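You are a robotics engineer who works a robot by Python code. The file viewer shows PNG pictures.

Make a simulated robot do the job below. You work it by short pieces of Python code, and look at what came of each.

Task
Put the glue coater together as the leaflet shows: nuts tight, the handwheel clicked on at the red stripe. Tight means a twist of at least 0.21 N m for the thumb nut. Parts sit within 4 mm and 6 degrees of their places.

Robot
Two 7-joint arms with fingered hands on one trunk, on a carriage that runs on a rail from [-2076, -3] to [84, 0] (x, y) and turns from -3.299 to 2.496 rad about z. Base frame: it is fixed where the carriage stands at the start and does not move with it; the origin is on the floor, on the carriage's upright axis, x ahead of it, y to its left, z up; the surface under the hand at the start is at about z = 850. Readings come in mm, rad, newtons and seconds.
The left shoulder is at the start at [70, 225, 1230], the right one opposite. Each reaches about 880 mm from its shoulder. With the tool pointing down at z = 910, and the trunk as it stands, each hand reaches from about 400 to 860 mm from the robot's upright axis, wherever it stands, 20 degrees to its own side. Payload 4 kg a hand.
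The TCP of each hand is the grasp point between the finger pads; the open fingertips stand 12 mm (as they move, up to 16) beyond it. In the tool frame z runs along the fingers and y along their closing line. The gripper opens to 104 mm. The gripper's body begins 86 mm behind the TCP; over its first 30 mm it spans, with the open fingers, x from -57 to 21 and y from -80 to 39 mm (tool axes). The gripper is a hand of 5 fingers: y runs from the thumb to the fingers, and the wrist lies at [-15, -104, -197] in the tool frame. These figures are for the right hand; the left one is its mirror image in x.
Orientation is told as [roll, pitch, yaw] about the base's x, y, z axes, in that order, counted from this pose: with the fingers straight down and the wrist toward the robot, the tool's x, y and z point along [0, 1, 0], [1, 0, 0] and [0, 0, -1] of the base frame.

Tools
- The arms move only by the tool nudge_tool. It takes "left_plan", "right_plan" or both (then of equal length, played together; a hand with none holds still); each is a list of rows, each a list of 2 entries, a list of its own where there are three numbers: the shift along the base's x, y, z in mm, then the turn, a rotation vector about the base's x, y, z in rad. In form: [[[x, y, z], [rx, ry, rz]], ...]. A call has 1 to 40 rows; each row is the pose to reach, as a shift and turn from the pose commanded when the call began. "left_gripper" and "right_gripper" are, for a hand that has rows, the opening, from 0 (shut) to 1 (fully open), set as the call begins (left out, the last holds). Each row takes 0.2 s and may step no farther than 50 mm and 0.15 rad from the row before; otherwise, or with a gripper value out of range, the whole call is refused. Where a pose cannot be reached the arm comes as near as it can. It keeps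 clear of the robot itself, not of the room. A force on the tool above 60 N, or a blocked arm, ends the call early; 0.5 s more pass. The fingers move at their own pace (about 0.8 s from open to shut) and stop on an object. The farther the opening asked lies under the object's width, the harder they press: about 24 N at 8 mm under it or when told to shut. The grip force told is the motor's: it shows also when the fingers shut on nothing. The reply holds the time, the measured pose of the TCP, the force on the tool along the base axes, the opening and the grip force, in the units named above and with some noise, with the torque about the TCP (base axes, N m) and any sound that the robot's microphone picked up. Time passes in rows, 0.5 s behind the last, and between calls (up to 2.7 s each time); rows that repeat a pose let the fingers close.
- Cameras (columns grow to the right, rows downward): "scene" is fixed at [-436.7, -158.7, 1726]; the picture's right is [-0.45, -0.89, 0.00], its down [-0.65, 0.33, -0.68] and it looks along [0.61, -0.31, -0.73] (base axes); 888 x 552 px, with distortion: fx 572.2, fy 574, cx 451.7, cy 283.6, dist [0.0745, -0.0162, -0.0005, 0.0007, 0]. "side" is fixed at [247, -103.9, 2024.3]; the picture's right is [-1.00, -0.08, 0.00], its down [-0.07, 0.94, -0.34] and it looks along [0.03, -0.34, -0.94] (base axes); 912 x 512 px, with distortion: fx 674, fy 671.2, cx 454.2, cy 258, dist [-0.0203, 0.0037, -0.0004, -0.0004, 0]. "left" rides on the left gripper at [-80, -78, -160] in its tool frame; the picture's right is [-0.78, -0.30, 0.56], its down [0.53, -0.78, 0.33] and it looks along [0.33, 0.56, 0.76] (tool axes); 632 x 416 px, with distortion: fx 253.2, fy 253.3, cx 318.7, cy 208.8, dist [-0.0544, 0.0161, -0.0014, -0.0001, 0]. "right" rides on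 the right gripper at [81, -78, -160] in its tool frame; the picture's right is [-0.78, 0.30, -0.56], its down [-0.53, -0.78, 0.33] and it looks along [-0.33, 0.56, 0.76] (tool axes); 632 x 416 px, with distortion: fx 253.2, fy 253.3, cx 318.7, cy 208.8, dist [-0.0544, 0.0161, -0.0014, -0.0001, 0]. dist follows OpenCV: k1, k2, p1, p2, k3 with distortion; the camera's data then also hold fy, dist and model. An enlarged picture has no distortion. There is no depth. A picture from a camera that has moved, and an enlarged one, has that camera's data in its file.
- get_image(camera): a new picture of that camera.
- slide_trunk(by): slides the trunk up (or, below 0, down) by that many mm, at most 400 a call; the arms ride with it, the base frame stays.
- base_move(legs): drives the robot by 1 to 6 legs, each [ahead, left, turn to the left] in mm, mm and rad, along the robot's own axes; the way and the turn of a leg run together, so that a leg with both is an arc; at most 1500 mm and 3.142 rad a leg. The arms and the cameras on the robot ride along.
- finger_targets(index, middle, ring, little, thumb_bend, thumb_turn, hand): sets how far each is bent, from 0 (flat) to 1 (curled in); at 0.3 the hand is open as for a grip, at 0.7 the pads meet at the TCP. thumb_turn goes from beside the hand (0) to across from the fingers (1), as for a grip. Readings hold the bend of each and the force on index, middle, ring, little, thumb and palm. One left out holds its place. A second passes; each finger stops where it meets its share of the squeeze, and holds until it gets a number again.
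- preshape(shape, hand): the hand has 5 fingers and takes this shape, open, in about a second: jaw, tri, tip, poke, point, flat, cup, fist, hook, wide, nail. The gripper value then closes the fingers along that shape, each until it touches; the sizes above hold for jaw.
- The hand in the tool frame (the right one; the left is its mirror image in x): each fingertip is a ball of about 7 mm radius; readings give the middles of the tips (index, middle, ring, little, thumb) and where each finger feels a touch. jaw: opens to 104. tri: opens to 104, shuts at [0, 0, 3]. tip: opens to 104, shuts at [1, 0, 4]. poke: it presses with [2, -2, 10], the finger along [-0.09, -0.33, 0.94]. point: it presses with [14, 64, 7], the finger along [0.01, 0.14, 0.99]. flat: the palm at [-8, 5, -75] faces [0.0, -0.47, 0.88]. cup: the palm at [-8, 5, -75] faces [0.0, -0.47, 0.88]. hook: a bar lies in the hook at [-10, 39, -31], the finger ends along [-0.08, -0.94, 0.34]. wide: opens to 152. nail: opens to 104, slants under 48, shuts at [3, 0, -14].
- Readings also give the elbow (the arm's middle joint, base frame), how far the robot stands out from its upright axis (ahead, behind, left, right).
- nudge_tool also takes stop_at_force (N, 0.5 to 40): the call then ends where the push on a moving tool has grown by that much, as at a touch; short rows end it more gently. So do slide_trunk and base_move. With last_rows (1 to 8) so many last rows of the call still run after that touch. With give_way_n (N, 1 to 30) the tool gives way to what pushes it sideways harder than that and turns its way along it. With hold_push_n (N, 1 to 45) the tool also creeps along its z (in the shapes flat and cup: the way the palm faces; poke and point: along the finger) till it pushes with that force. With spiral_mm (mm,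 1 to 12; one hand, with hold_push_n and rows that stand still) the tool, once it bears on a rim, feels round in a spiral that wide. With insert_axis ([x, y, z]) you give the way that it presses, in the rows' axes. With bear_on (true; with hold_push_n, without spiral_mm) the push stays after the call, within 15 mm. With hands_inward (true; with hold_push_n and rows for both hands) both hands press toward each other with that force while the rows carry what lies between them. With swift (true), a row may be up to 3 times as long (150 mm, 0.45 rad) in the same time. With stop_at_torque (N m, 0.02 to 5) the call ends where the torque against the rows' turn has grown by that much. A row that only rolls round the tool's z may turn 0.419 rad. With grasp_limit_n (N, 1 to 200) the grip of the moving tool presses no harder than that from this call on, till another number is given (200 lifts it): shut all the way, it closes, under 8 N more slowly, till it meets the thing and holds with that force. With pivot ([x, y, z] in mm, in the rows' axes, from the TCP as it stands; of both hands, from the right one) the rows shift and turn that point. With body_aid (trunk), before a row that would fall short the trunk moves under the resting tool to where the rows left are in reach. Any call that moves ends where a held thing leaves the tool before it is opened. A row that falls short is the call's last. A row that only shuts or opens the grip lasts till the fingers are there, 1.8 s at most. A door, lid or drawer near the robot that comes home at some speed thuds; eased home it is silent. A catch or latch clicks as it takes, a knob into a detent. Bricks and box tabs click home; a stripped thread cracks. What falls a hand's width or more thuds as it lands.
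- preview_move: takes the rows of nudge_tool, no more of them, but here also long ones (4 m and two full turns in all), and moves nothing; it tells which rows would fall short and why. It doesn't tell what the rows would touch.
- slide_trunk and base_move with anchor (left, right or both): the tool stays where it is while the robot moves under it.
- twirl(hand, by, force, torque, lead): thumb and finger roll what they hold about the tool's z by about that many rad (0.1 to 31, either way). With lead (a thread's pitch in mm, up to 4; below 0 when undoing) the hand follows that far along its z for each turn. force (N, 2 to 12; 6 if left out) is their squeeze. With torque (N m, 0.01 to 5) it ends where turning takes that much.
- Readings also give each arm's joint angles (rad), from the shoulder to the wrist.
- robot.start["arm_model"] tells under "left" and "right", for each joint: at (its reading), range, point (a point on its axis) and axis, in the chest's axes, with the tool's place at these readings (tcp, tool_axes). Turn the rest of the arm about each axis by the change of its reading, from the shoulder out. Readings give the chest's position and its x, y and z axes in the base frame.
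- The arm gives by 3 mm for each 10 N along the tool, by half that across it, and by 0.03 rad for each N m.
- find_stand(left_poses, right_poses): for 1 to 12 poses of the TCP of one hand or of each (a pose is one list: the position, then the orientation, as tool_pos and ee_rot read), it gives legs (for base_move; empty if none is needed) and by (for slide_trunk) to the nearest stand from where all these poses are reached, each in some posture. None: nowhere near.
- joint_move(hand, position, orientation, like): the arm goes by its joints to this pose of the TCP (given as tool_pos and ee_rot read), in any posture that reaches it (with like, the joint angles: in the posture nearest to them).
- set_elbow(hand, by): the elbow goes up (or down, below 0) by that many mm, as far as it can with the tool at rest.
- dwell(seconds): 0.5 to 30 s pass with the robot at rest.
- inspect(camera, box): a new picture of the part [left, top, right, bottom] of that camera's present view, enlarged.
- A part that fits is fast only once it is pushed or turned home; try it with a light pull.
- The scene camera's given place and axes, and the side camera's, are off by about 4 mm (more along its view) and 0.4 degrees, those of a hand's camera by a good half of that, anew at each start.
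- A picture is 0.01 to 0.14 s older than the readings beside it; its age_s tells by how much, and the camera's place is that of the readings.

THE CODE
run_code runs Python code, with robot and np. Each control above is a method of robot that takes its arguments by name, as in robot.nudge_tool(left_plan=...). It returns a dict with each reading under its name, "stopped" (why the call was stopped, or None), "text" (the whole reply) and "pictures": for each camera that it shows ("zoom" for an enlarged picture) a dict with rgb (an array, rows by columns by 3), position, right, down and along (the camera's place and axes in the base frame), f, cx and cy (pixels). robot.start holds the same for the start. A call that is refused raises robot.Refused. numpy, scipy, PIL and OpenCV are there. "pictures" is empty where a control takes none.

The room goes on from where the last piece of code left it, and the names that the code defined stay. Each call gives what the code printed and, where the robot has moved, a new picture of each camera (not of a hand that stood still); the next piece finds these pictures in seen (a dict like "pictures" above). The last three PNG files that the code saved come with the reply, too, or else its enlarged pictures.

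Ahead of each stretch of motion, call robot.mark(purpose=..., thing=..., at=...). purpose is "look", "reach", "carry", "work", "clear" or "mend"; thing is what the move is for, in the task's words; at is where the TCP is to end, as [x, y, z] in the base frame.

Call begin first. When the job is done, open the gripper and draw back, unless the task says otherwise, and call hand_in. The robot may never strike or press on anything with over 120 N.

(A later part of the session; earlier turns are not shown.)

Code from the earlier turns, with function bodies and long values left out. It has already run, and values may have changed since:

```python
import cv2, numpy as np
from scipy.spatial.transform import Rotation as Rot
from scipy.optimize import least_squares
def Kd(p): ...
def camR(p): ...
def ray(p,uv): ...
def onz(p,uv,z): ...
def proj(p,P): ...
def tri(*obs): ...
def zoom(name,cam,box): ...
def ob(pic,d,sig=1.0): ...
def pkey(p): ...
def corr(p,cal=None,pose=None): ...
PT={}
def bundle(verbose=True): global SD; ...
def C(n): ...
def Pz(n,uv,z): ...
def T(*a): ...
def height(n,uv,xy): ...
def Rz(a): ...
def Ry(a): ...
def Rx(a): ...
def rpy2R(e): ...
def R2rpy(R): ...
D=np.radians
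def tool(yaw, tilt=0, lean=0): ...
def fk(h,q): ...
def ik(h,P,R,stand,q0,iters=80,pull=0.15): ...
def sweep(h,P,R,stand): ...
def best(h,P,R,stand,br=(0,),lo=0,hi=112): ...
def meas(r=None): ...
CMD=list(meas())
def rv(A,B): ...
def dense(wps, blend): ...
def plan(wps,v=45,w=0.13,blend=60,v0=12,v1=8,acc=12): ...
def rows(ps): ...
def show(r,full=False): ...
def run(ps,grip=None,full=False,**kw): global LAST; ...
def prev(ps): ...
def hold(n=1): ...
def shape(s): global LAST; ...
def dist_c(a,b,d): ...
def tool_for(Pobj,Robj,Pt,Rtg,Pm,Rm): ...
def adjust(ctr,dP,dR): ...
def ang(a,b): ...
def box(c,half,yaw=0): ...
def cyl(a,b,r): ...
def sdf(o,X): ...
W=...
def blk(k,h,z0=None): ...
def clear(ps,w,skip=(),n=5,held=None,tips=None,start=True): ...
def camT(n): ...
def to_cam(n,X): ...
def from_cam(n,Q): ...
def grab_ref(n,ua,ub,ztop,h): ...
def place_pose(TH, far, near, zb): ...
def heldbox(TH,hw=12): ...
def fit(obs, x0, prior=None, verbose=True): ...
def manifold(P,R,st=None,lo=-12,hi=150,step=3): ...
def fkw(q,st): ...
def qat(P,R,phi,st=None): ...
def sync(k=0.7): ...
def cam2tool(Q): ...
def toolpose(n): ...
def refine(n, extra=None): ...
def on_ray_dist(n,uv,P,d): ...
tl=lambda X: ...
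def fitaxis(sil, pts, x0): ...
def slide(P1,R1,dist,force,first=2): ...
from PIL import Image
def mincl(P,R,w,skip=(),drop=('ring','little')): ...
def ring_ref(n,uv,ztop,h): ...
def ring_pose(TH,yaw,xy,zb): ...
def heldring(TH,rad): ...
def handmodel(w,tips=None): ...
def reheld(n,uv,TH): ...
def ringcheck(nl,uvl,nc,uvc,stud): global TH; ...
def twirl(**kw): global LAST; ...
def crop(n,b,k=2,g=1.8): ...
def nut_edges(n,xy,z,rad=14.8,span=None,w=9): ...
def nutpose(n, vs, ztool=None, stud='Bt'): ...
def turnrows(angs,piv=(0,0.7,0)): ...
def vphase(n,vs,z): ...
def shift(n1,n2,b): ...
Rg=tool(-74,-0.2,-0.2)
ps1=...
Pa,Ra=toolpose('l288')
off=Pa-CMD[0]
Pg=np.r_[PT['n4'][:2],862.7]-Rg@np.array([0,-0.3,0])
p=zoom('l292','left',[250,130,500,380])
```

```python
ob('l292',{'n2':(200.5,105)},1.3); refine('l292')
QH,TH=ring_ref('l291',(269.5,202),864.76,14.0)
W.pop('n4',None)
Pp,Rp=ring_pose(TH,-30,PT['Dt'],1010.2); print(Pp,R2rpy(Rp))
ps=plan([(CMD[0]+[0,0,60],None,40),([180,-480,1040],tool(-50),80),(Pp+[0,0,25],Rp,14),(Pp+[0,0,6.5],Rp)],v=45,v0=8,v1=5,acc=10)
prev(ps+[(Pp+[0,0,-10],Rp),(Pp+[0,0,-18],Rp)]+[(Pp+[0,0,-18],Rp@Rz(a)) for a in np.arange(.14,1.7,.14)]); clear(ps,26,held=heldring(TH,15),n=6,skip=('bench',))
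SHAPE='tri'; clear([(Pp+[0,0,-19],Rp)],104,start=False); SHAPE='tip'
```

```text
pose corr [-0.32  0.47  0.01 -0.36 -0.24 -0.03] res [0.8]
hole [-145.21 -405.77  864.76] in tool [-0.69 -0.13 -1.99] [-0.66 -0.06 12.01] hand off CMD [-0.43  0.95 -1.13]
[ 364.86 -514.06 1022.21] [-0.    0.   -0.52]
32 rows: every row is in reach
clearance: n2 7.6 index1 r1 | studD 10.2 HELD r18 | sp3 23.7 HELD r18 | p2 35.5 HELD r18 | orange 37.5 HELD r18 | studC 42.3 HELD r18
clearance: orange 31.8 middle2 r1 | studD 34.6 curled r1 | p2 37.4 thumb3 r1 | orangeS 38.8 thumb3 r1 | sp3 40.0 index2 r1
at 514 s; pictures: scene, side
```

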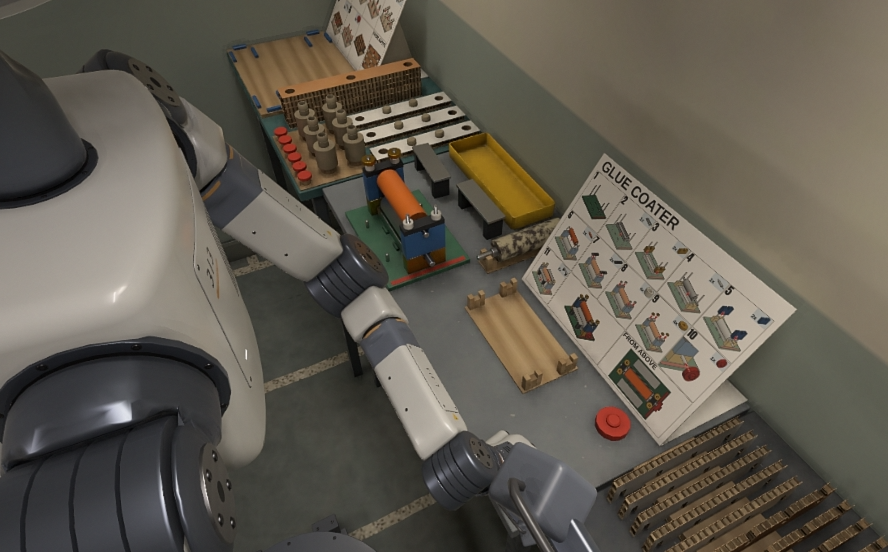

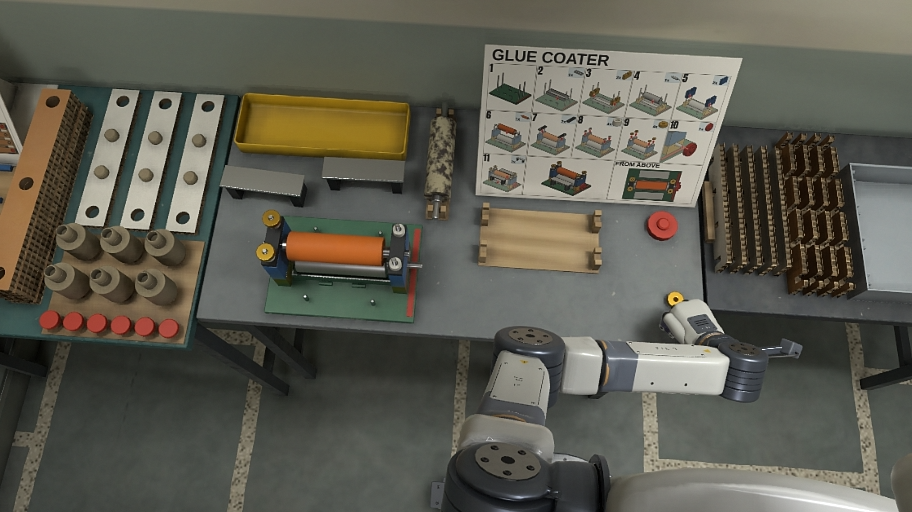

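```python
robot.mark(purpose='carry',thing='brass thumb nut',at=[float(Pp[0]),float(Pp[1]),1009])
r=run(ps,full=True)
p=zoom('l293','left',[270,200,400,320]); Image.fromarray(p['rgb']).save('a.png')
p=zoom('l294','left',[240,190,500,416]); Image.fromarray(p['rgb']).save('b.png')
p=zoom('c293','scene',[405,185,455,230]); Image.fromarray(p['rgb']).save('c.png')
for n in ['l293','l294','c293']: print({k:np.round(proj(C(n),PT[k])[0],1).tolist() for k in ['Ct','Dt','pinB','pinC','pinD','cC','cD']})
```

```text
t 519.1 stop: None | P [ 363.6 -516.6 1028.7] dP [-1.26 -2.54 -0.01] dR(mrad) [ 1.99  0.08 -1.4 ] | F [-0.2, -0.3, -0.6] T [-0.01, 0.01, 0.01] | w 25.9 gf 9.5 [9.1, 0.1, 0.1, 0.1, 9.2, 0.0]
   > left joints allow a turn about the tool's z of: [1.396, -1.396]
   tips [[-0.9, 19.3, 4.0], [8.8, -2.6, -58.1], [25.6, -4.0, -65.9], [36.6, -5.6, -69.5], [-2.1, -18.9, 3.8]] bend [0.61, 1.0, 1.0, 1.0, 0.61, 1.0] 
   q [0.531, 1.114, -0.853, 1.932, 0.489, -1.642, 1.834] elbow [489.4, -213.3, 1267.4] chest [-14.1, -0.5, 1402.1]
{'Ct': [182.1, 433.0], 'Dt': [313.6, 218.4], 'pinB': [251.9, 8.1], 'pinC': [273.0, 420.2], 'pinD': [451.9, 130.6], 'cC': [401.9, 635.8], 'cD': [685.3, 178.7]}
{'Ct': [181.1, 240.9], 'Dt': [248.9, 130.4], 'pinB': [217.1, 22.1], 'pinC': [227.9, 234.3], 'pinD': [320.1, 85.2], 'cC': [294.3, 345.3], 'cD': [440.3, 109.9]}
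{'Ct': [166.0, 361.3], 'Dt': [511.5, 250.8], 'pinB': [325.9, 227.5], 'pinC': [-83.3, 842.5], 'pinD': [602.1, 611.6], 'cC': [-61.6, 1257.4], 'cD': [930.6, 902.4]}
at 519 s; pictures: scene, left, side, a.png, b.png, c.png
```

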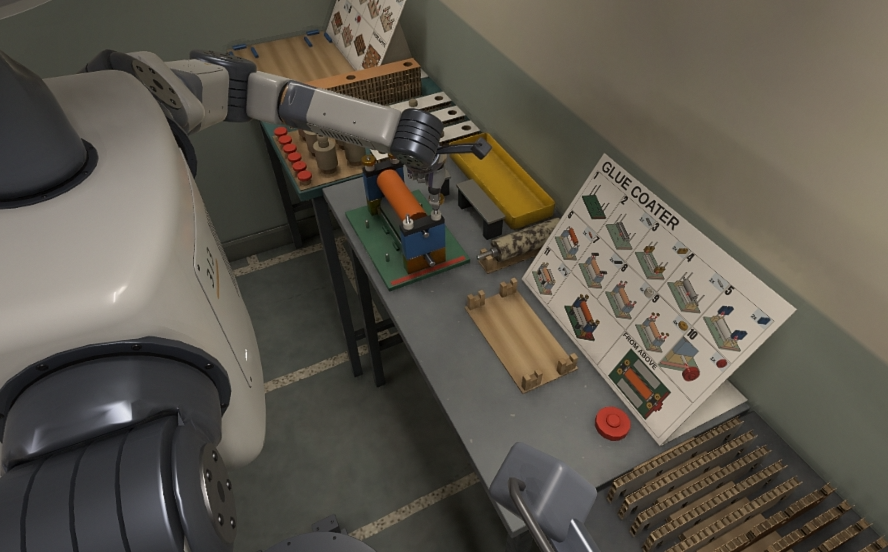

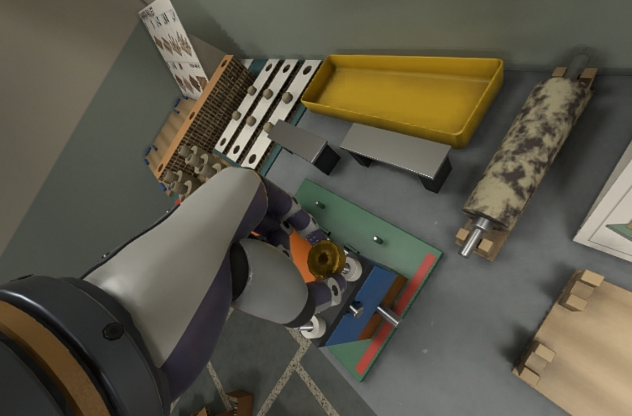

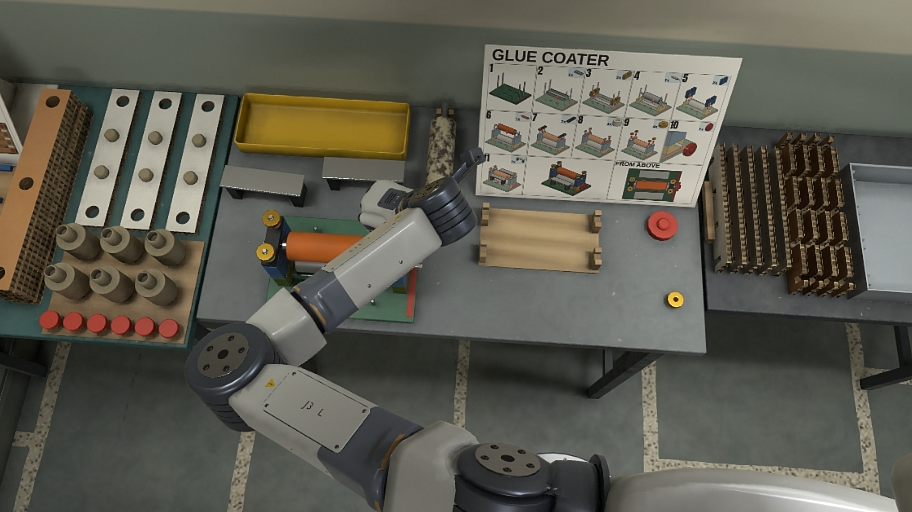

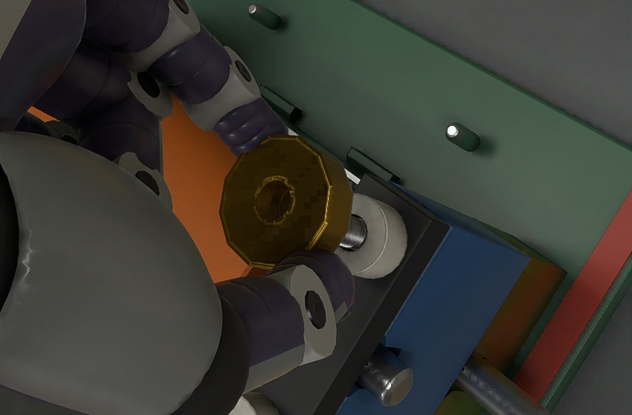

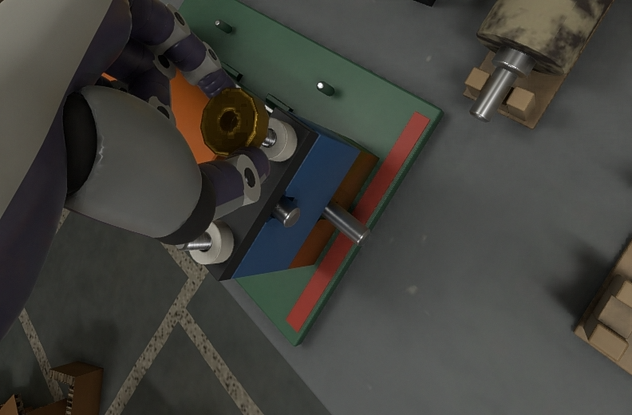

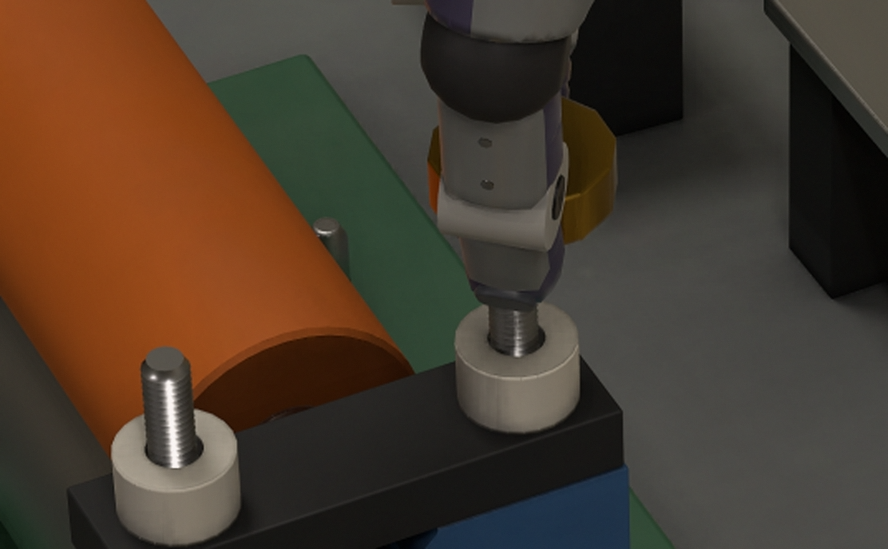

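```python
ob('l293',{'pinB':(252,8.5),'pinD':(452,131)},2); ob('l294',{'cD':(441.5,110),'cC':(295.5,345.5),'pinD':(320.3,85.3)},1.3); refine('l294')
ringcheck('l293',(275,200.5),None,None,'Dt')
Pa,Ra=toolpose('l293'); X=Pa+TH@Ra.T
print(proj(C('c293'),[X[0]+15*np.array([np.cos(t),np.sin(t),0]) for t in D(np.array([-114,66,-24]))]))
def nutfit(n,vs):
    c=C(n); Pa,Ra=toolpose(n)
    def pts(x):
        R=Rot.from_rotvec([x[3],x[4],0]).as_matrix()
        return np.array([x[:3]+R@(14.85*np.array([np.cos(x[5]-i*np.pi/6),np.sin(x[5]-i*np.pi/6),0])) for i in range(12)])
    X0=np.array([Pz(n,uv,Pa[2]+1) for uv in vs]); d=X0[0]-X0.mean(0)
    s=least_squares(lambda x:(proj(c,pts(x))-np.array(vs)).ravel(),np.r_[X0.mean(0),0,0,np.arctan2(d[1],d[0])],x_scale=[1,1,1,.05,.05,.05])
    print('centre',s.x[:3],'tilt deg',np.degrees(s.x[3:5]),'rms',np.sqrt(np.mean(s.fun**2)).round(2))
nutfit('l293',[(268,137),(298,138),(320,155),(330,187),(326,222),(308,250),(280,266),(253,265),(231,246),(221,215),(226,180),(243,152)])
nutfit('l291',[(271,138),(299,139),(319,158),(328,191),(321,226),(301,254),(272,268),(244,264),(223,241),(215,209),(223,175),(244,149)])
```

```text
pose corr [-0.19 -0.05  0.11  0.11 -0.19  0.24] res [0.3 0.4 0.6 0.5 0.1]
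in tool now [-2.09 -0.49 -1.99]
hand cam: top [-1.25 -1.63 20.36] bottom [-1.22 -1.57  6.36] hand off CMD [-0.23 -0.6  -0.2 ]
[[616.39 148.17]
 [425.43 154.03]
 [518.68  91.55]]
centre [ 366.66 -515.13 1025.54] tilt deg [-0.96  0.24] rms 1.0
centre [-143.65 -407.08  861.74] tilt deg [ 1.34 -0.54] rms 0.95
at 519 s; pictures: none, as the robot has not moved
```

```python
P1=CMD[0]+[1.0,1.5,0]
ps=[(P1+[0,0,-d],CMD[1]) for d in (1,3.5,6,8.5,11.5,14.5,17,18.7,20.2,21.7,23,24.2)]
r=run(ps,full=True,stop_at_force=3)
p=zoom('l295','left',[270,200,400,320]); Image.fromarray(p['rgb']).save('a.png')
p=zoom('c295','scene',[423,197,449,221]); Image.fromarray(p['rgb']).save('c.png')
for z in (1010.2,1006.3,993): print(z,proj(C('c295'),np.r_[PT['Dt'][:2],z]))
```

```text
(resync; short of aim by [ 1.06  0.94 -4.29] )
t 521.6 stop: stopped in row 10 (left hand): the force on the tool changed by as much as was asked; the commanded pose now lies on the row's line, as far along as the tool got | P [ 364.8 -513.5 1008.8] dP [0. 0. 0.] dR(mrad) [ 3.72 -0.92 -1.41] | F [-1.5, -3.3, -2.4] T [-0.01, -0.02, -0.05] | w 22.4 gf 10.3 [8.7, 0.1, 0.0, 0.1, 8.5, 0.0]
   > left joints allow a turn about the tool's z of: [1.222, -1.396]
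   > stopped in row 10 (left hand): the force on the tool changed by as much as was asked; the commanded pose now lies on the row's line, as far along as the tool got
   tips [[-0.1, 19.1, 3.4], [8.8, -2.6, -58.1], [25.6, -4.0, -65.9], [36.6, -5.6, -69.5], [-2.1, -18.9, 3.8]] bend [0.6, 1.0, 1.0, 1.0, 0.62, 1.0] 
   q [0.501, 1.101, -0.866, 1.909, 0.461, -1.606, 1.85] elbow [493.9, -210.7, 1260.5] chest [-14.1, -0.5, 1401.8]
1010.2 [[435.75 220.51]]
1006.3 [[436.56 245.04]]
993 [[439.3  327.76]]
at 522 s; pictures: scene, left, side, a.png, c.png
```

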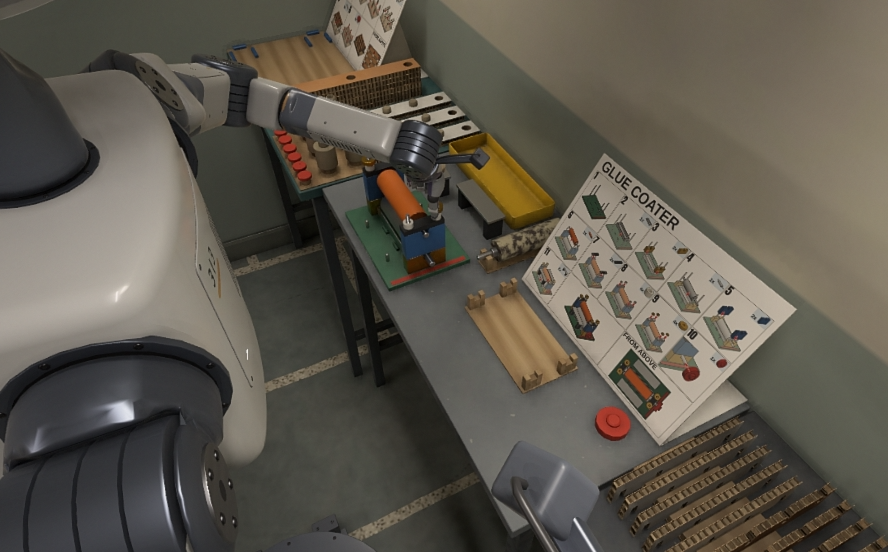

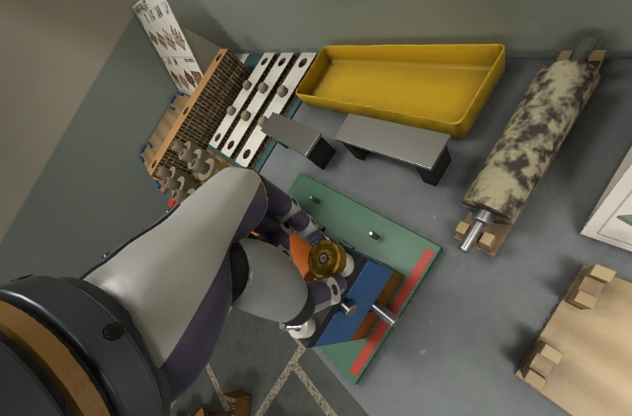

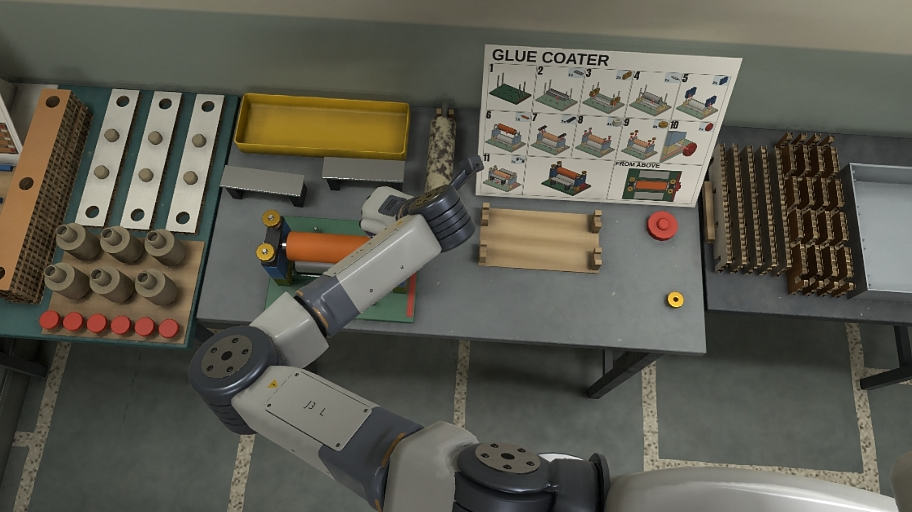

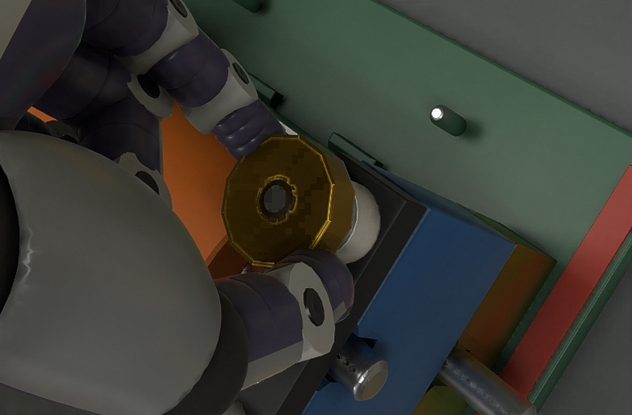

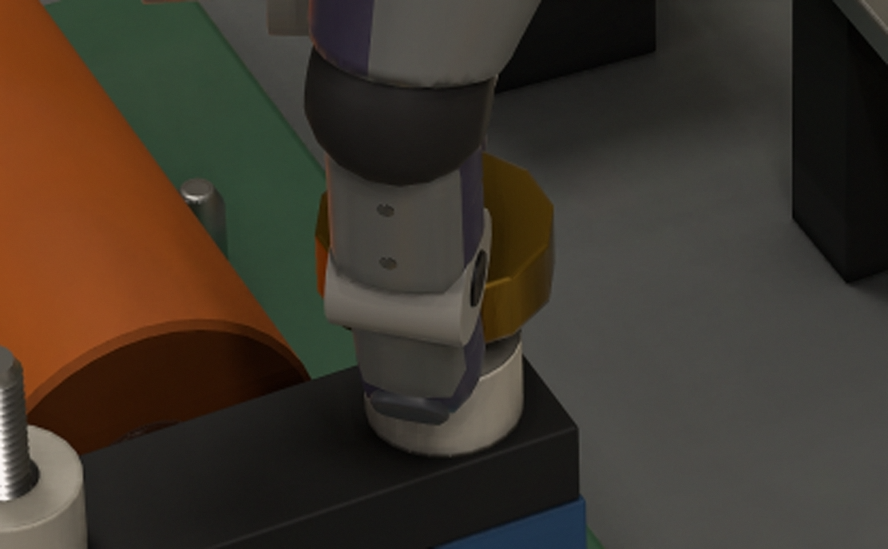

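```python
robot.mark(purpose='work',thing='brass thumb nut',at=[364,-515,1005])
r=run([(CMD[0]+[-1.4,-2.5,-0.3],CMD[1])])
twirl(by=14,force=8,torque=0.07,lead=1.5)
p=zoom('l296','left',[290,232,350,292]); Image.fromarray(p['rgb']).save('a.png')
p=zoom('c296','scene',[423,197,449,221]); Image.fromarray(p['rgb']).save('c.png')
```

```text
t 522.1 stop: None | P [ 365.  -514.5 1009.6] dP [1.6 1.5 1.1] dR(mrad) [ 5.46 -1.91  2.57] | F [-1.0, 0.3, -3.2] T [-0.03, 0.0, 0.04] | w 22.3 gf 10.6 [9.1, 0.1, 0.1, 0.0, 9.5, 0.0]
   > left joints allow a turn about the tool's z of: [1.222, -1.396]
took 45.7 moved [ 1.3 -0.5 -1.7] turn [ 0. -0. -0.]
t 567.8 stop: None | P [ 364.7 -516.5 1006.8] dP [0. 0. 0.] dR(mrad) [ 4.59 -1.42 -1.42] | F [0.4, -0.3, 0.0] T [0.04, 0.02, 0.0] | w 31.4 gf 0.1 [0.0, 0.0, 0.0, 0.0, 0.0, 0.1]
   > fingers rolled: 14.015
   > strokes: 23
   tips [[-1.1, 23.1, 3.6], [8.9, -2.5, -51.1], [24.8, -5.6, -59.4], [36.8, -6.9, -64.5], [1.9, -22.3, 3.0]] bend [0.57, 0.95, 0.98, 0.98, 0.58, 1.0] 
   q [0.503, 1.091, -0.866, 1.897, 0.454, -1.606, 1.847] elbow [488.7, -212.5, 1259.1] chest [-14.7, 0.7, 1400.8]
at 568 s; pictures: scene, left, side, a.png, c.png
```

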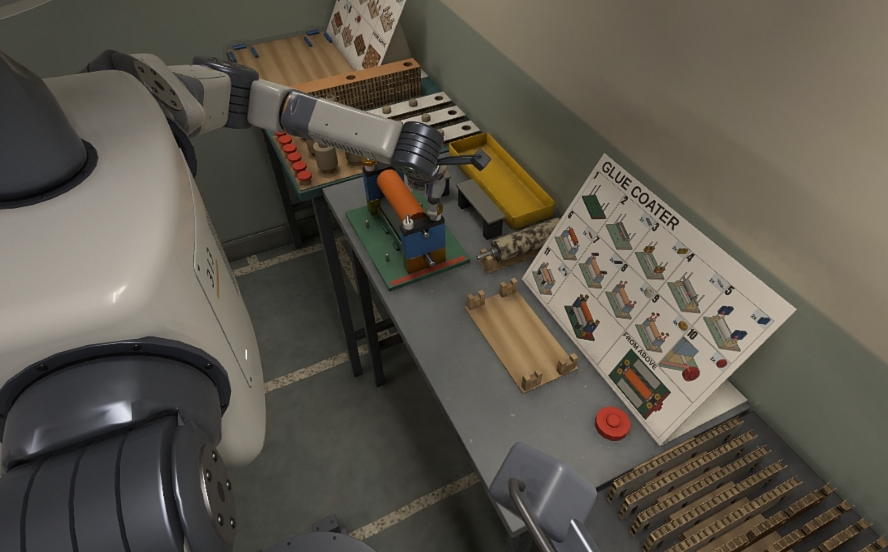

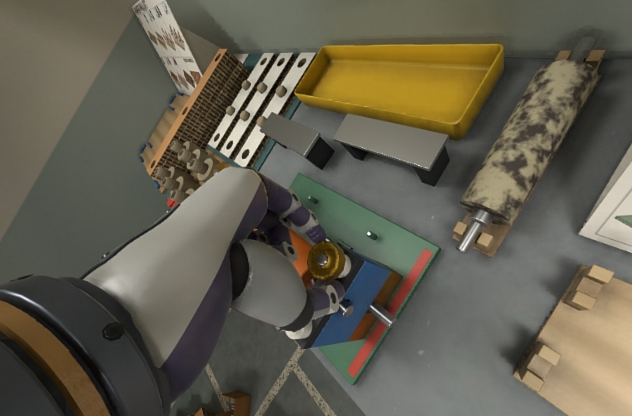

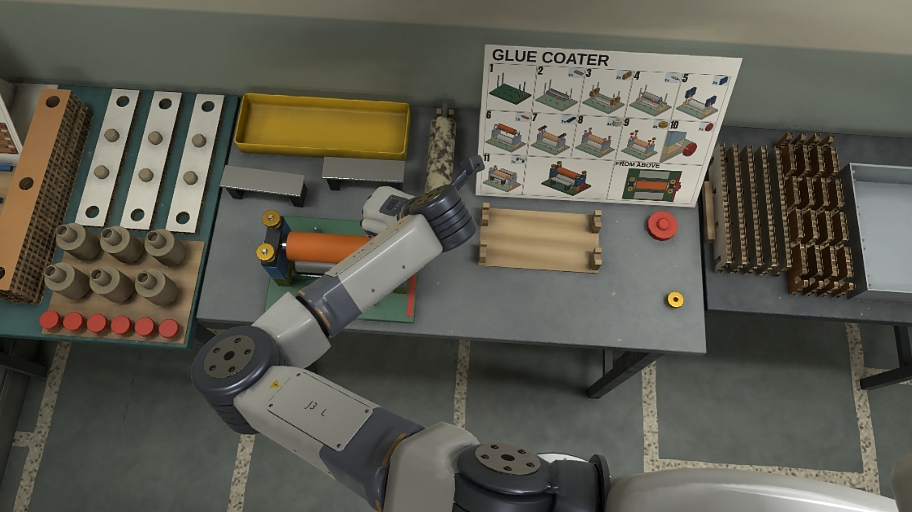

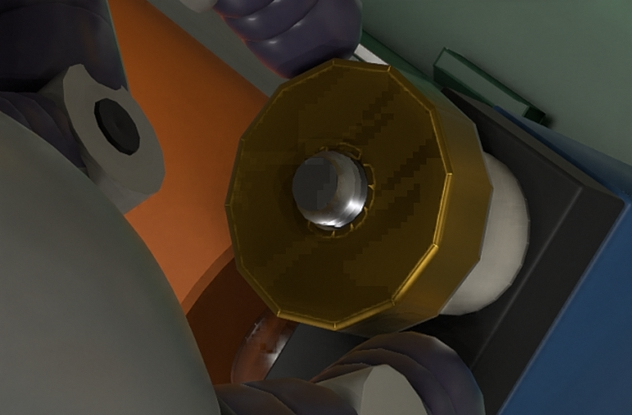

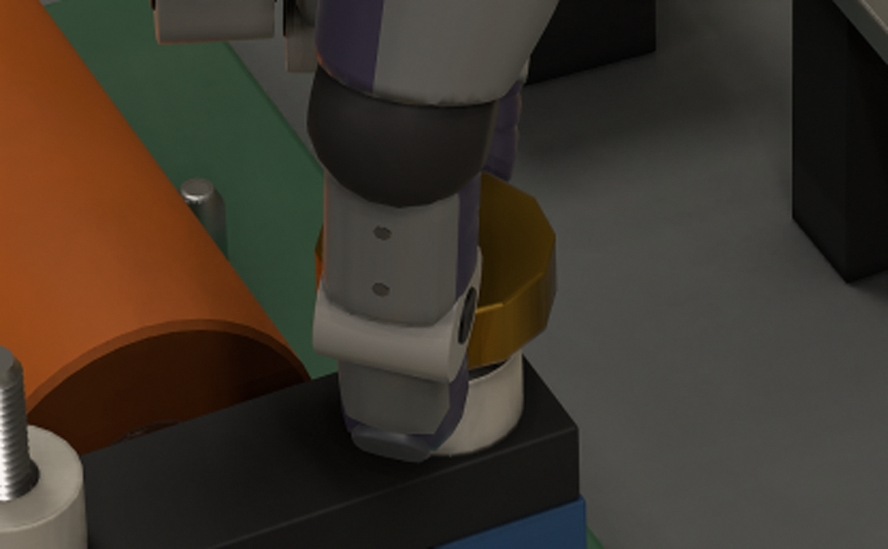

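```python
def nutdepth(n,vs,stud_uv,st):
    s=Pz(n,stud_uv,1010.2); zs=np.arange(1003,1011,.02)
    e=[np.linalg.norm(np.mean([Pz(n,uv,z)[:2] for uv in vs],0)-s[:2]) for z in zs[::5]]
    i=int(np.argmin(e)); return round(zs[::5][i],2),round(e[i],2)
vD=[(335,58),(389,66),(432,108),(451,173),(438,245),(393,303),(334,331),(278,317),(238,271),(225,206),(241,139),(281,84)]
vA=[(287,69),(345,58),(399,83),(429,142),(429,215),(397,283),(342,326),(284,328),(234,295),(209,237),(212,168),(243,107)]
vB=[(308,56),(366,53),(416,84),(442,146),(437,220),(402,284),(346,321),(286,320),(239,282),(217,221),(224,153),(256,93)]
print(nutdepth('l296',vD,(315,182),'Dt'),nutdepth('l282',vA,(295,181),'At'),nutdepth('l271',vB,(304,176),'Bt'))
nutpose('l296',vD)
im=np.hstack([crop('l296',(270,130,390,250),3),crop('l282',(250,130,370,250),3),crop('l271',(260,125,380,245),3)]); Image.fromarray(im).save('a.png')
prev(turnrows(np.arange(1,30)*0.07))
```

```text
(np.float64(1006.3), np.float64(0.19)) (np.float64(1006.1), np.float64(0.3)) (np.float64(1005.8), np.float64(0.13))
by size: centre [ 364.91 -514.33 1007.3 ] in tool [-0.15  0.26  0.32] | on z=1006: in tool [0.52 0.88 1.62] | phase 9.0
29 rows: every row is in reach
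at 568 s; pictures: scene, side, a.png
```

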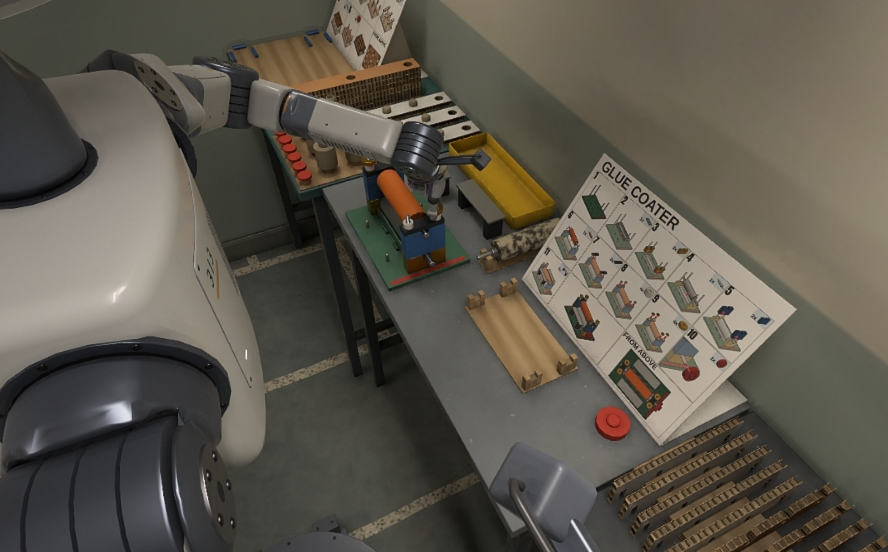

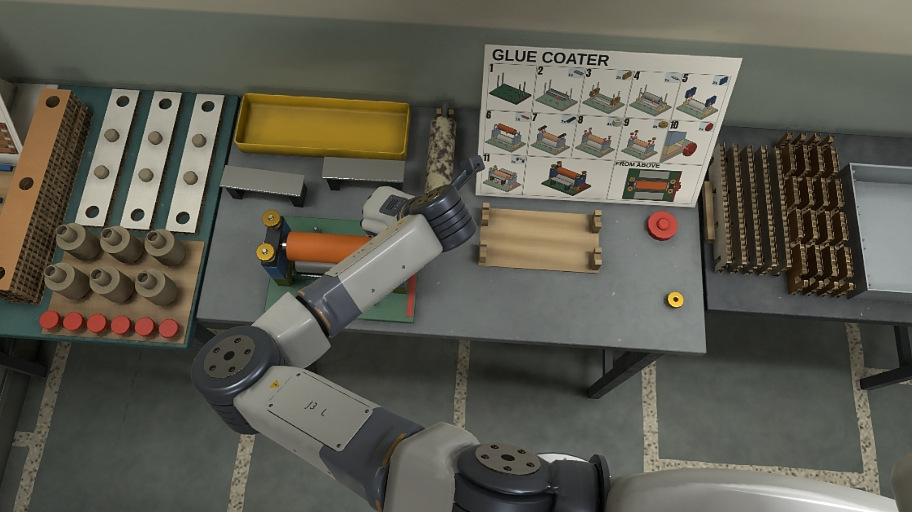

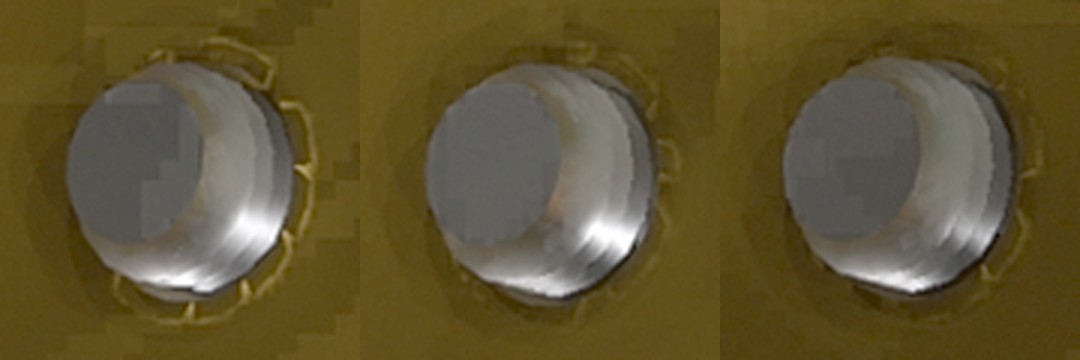

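```python
shape('tri'); SHAPE='tri'
P1=CMD[0]+CMD[1]@np.array([0.3,1.8,2.7])
r=run([(P1,CMD[1])]*5,grip=0.1,grasp_limit_n=30,full=True)
R0n=meas()[1]
ps=turnrows(np.r_[np.arange(1,7)*0.1,0.6+np.arange(1,21)*0.07],piv=(0,-1.0,0)); clear(ps,22,start=False,skip=('studD','sp3'),n=3)
r=run(ps,stop_at_torque=0.28,full=True)
print('turned',rv(meas()[1],R0n)); print([l for l in r['text'].split('\n') if l.startswith(('left_torque','left_touch'))])
p=zoom('l297','left',[290,232,350,292]); Image.fromarray(p['rgb']).save('a.png')
p=zoom('c297','scene',[423,197,449,221]); Image.fromarray(p['rgb']).save('c.png')
```

```text
t 568.7 stop: None | P [ 364.3 -516.1 1007.1] dP [-0.4  0.4  0.3] dR(mrad) [ 3.59 -3.15 -1.42] | F [-0.2, 0.0, -0.2] T [-0.02, 0.01, 0.01] | w 97.0 gf 0.1 [0.0, 0.1, 0.0, 0.0, 0.0, 0.1]
   tips [[-7.4, 56.9, 2.8], [8.6, 54.8, 4.2], [25.3, -7.2, -55.6], [37.1, -7.8, -61.9], [0.1, -58.3, 1.9]] bend [0.31, 0.33, 0.95, 0.96, 0.33, 0.98] 
   q [0.503, 1.091, -0.867, 1.897, 0.454, -1.606, 1.847] elbow [488.7, -212.5, 1259.1] chest [-15.7, 1.5, 1401.1]
t 570.5 stop: None | P [ 366.8 -515.4 1005.3] dP [0.41 1.74 1.21] dR(mrad) [ 0.49 -2.51  1.6 ] | F [1.2, -2.0, 0.2] T [0.02, 0.02, 0.0] | w 19.4 gf 16.1 [2.2, 1.5, 0.0, 0.0, 1.8, 0.1]
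   > left_mean force: [-0.06, -0.04, 0.12]
   > right_mean force: [-0.04, -0.02, 0.05]
   > left joints allow a turn about the tool's z of: [1.222, -1.396]
   tips [[-9.9, 17.0, 5.3], [9.0, 17.5, 5.0], [25.4, -7.0, -55.3], [37.1, -7.8, -61.9], [-0.5, -21.8, 3.7]] bend [0.61, 0.62, 0.95, 0.96, 0.61, 1.0] 
   q [0.499, 1.091, -0.867, 1.888, 0.45, -1.597, 1.847] elbow [486.9, -206.0, 1259.3] chest [-14.3, 0.2, 1401.3]
clearance: p2 12.1 middle2 r8 | orange 14.8 thumb3 r24 | b2 23.7 middle2 r7
t 576.1 stop: None | P [ 365.1 -515.5 1004.7] dP [0.39 1.72 0.6 ] dR(mrad) [ 2.54 -2.48 -1.41] | F [2.5, -1.0, 0.8] T [-0.01, 0.0, 0.09] | w 17.7 gf 21.7 [12.6, 14.4, 0.0, 0.0, 21.2, 0.0]
   > left joints allow a turn about the tool's z of: [2.443, -0.349]
   tips [[-8.1, 17.3, 3.8], [9.9, 16.0, 4.0], [25.0, -4.1, -65.9], [36.8, -5.9, -69.9], [-0.3, -18.6, 2.7]] bend [0.62, 0.64, 1.0, 1.0, 0.62, 1.0] 
   q [0.588, 1.346, -1.005, 1.564, 1.967, -0.728, -1.025] elbow [527.1, -184.4, 1329.9] chest [-13.0, -1.0, 1399.6]
turned [-0.  0. -2.]
['left_torque: [-0.01, 0.0, 0.09]', 'left_touch: [[-6.3, 14.6, 3.7], [7.4, 12.9, 3.8], -, -, [-0.6, -14.5, 2.3]]']
at 576 s; pictures: scene, left, side, a.png, c.png
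```

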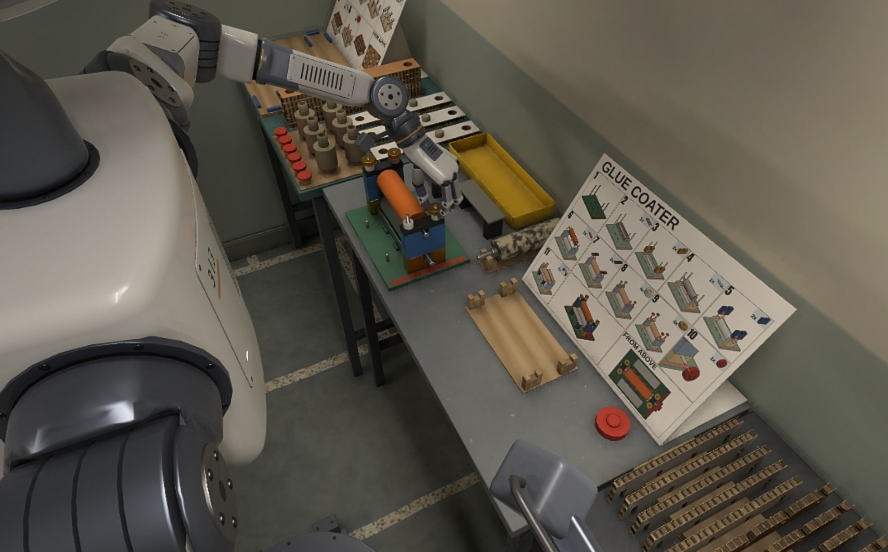

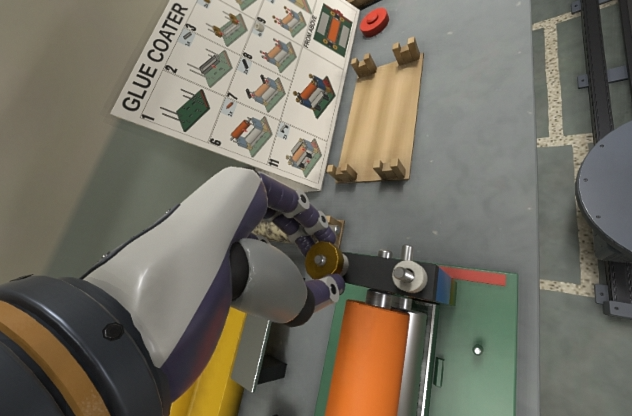

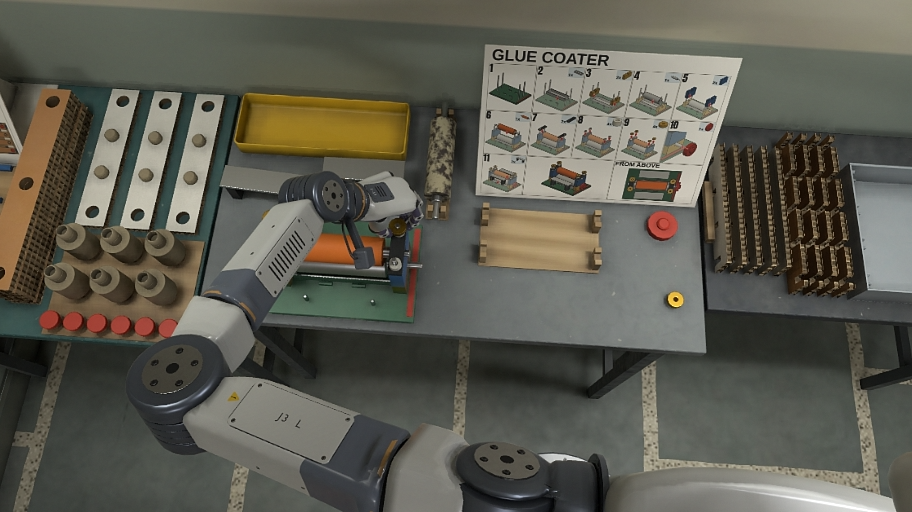

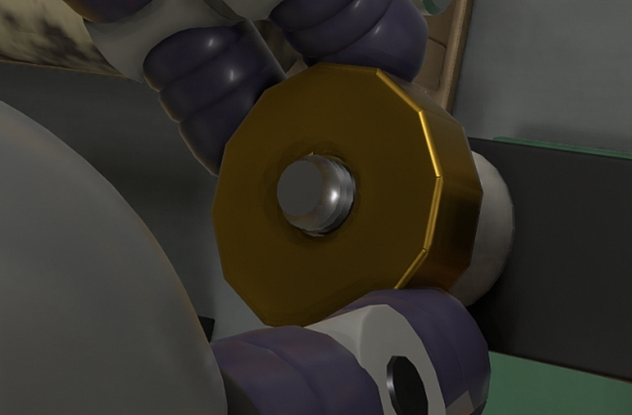

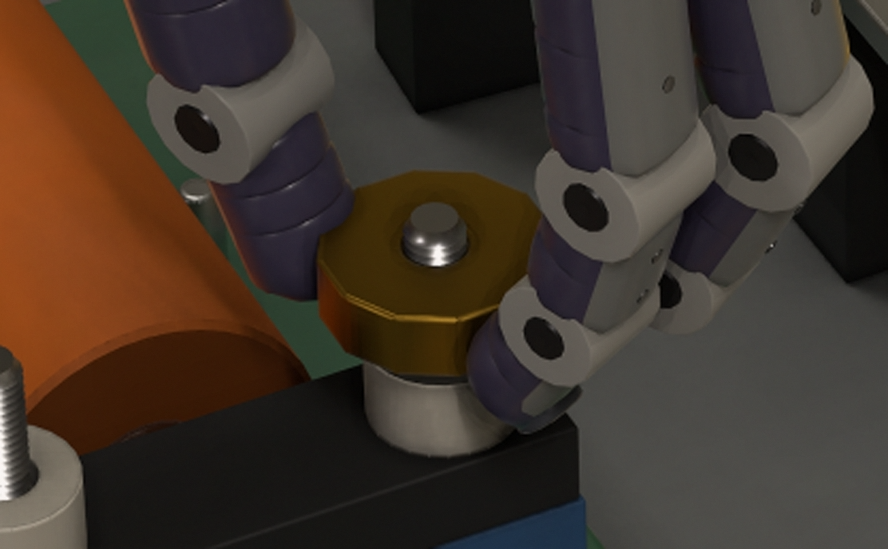

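```python
ps=turnrows(np.arange(1,17)*0.06,piv=(0,-1.0,0)); clear(ps,22,start=False,skip=('studD','sp3'),n=3); prev(ps)
r=run(ps,stop_at_torque=0.2,full=True)
print('turned',rv(meas()[1],R0n)); print([l for l in r['text'].split('\n') if l.startswith(('left_torque','left_touch'))])
p=zoom('l298','left',[290,232,350,292]); Image.fromarray(p['rgb']).save('a.png')
p=zoom('c298','scene',[423,197,449,221]); Image.fromarray(p['rgb']).save('c.png')
```

```text
clearance: p2 11.8 middle2 r4 | orange 15.2 thumb3 r1 | b2 23.6 middle2 r4
16 rows: every row is in reach
t 581.0 stop: None | P [ 364.4 -512.7 1003.7] dP [-0.19  3.6  -0.4 ] dR(mrad) [4.09 0.33 9.4 ] | F [1.8, 2.4, 0.8] T [0.0, 0.03, 0.22] | w 17.7 gf 22.1 [9.4, 11.6, 0.0, 0.0, 22.2, 0.1]
   > left joints allow a turn about the tool's z of: [1.396, -1.222]
   tips [[-7.5, 15.7, 3.8], [7.7, 15.7, 4.1], [25.0, -4.1, -65.9], [36.8, -5.9, -69.9], [-2.6, -19.0, 3.4]] bend [0.64, 0.63, 1.0, 1.0, 0.61, 1.0] 
   q [0.789, 1.059, -0.97, 1.166, 1.92, -1.51, -1.878] elbow [476.0, -252.2, 1280.4] chest [-13.6, 0.2, 1399.9]
turned [-0.01  0.01 -2.95]
['left_torque: [0.0, 0.03, 0.22]', 'left_touch: [[-5.6, 10.6, 4.2], [7.2, 12.4, 4.7], -, -, [0.3, -14.9, 2.5]]']
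at 581 s; pictures: scene, left, side, a.png, c.png
```

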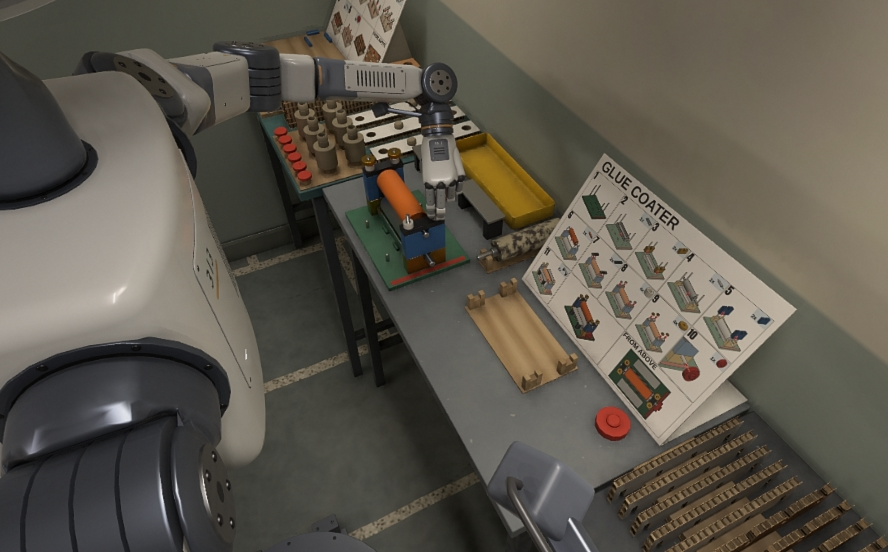

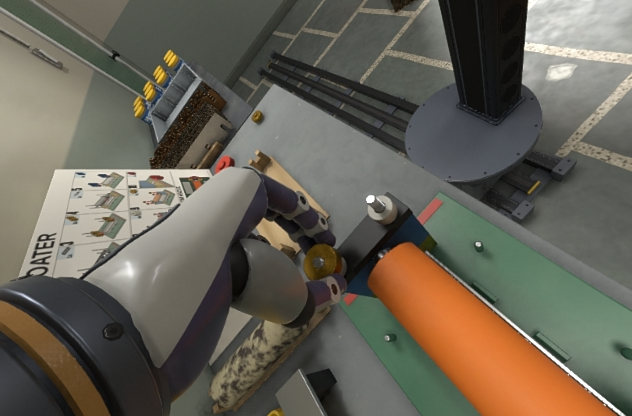

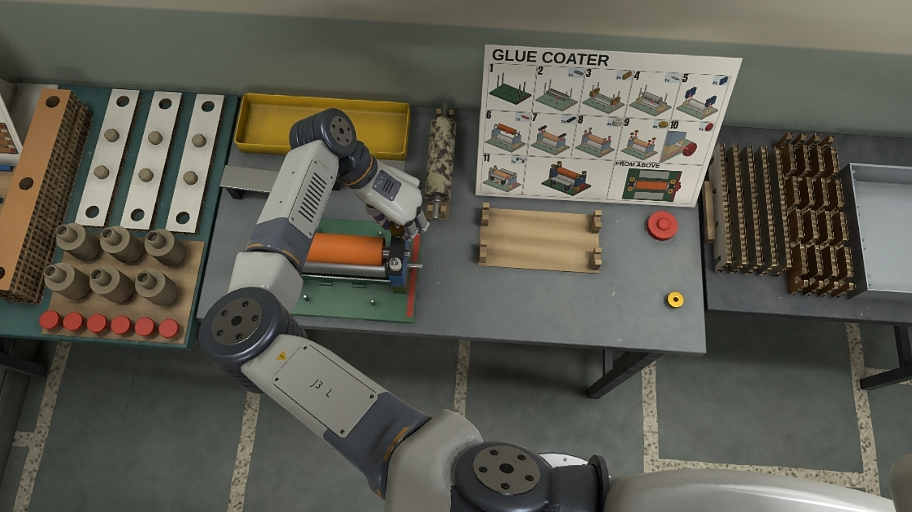

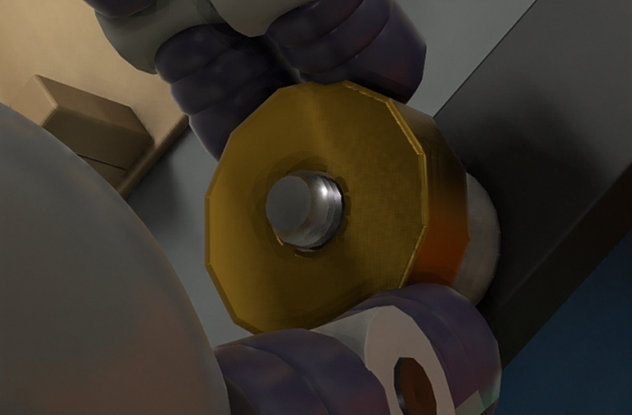

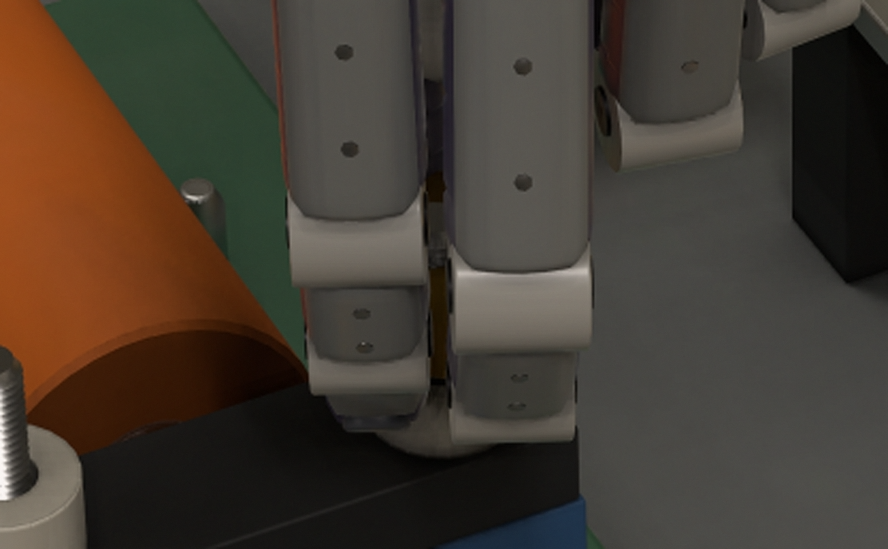

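```python
ps=turnrows(np.arange(1,13)*0.055,piv=(0,-0.5,0)); clear(ps,22,start=False,skip=('studD','sp3'),n=3); prev(ps)
r=run(ps,stop_at_torque=0.085,full=True)
print('turned',rv(meas()[1],R0n)); print([l for l in r['text'].split('\n') if l.startswith(('left_torque','left_touch'))])
p=zoom('l299','left',[290,232,350,292]); Image.fromarray(p['rgb']).save('a.png')
```

```text
clearance: p2 11.7 index2 r11 | studC 19.7 index1 r11 | sp4 21.4 index2 r11
12 rows: every row is in reach
   (resync; short of aim by [-1.11 -3.75  0.6 ] )
t 582.7 stop: stopped in row 5 (left hand): the torque grew by the amount asked; the commanded pose is now the measured one | P [ 365.9 -512.3 1003.5] dP [0. 0. 0.] dR(mrad) [0. 0. 0.] | F [1.3, 2.4, 0.6] T [-0.03, 0.03, 0.3] | w 17.2 gf 20.4 [8.1, 13.5, 0.0, 0.1, 23.8, 0.1]
   > left joints allow a turn about the tool's z of: [1.222, -1.396]
   > stopped in row 5 (left hand): the torque grew by the amount asked; the commanded pose is now the measured one
   tips [[-9.0, 14.1, 3.9], [7.7, 15.7, 4.1], [25.0, -4.1, -65.9], [36.8, -5.9, -69.9], [-0.8, -18.9, 2.2]] bend [0.65, 0.63, 1.0, 1.0, 0.61, 1.0] 
   q [0.853, 1.007, -1.023, 1.1, 1.874, -1.627, -2.04] elbow [463.8, -268.1, 1281.9] chest [-14.1, 1.9, 1399.8]
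turned [ 0.01 -0.01  3.13]
['left_torque: [-0.03, 0.03, 0.3]', 'left_touch: [[-6.3, 9.5, 2.0], [7.4, 12.5, 3.9], -, -, [0.9, -15.2, 3.2]]']
at 583 s; pictures: scene, left, side, a.png
```

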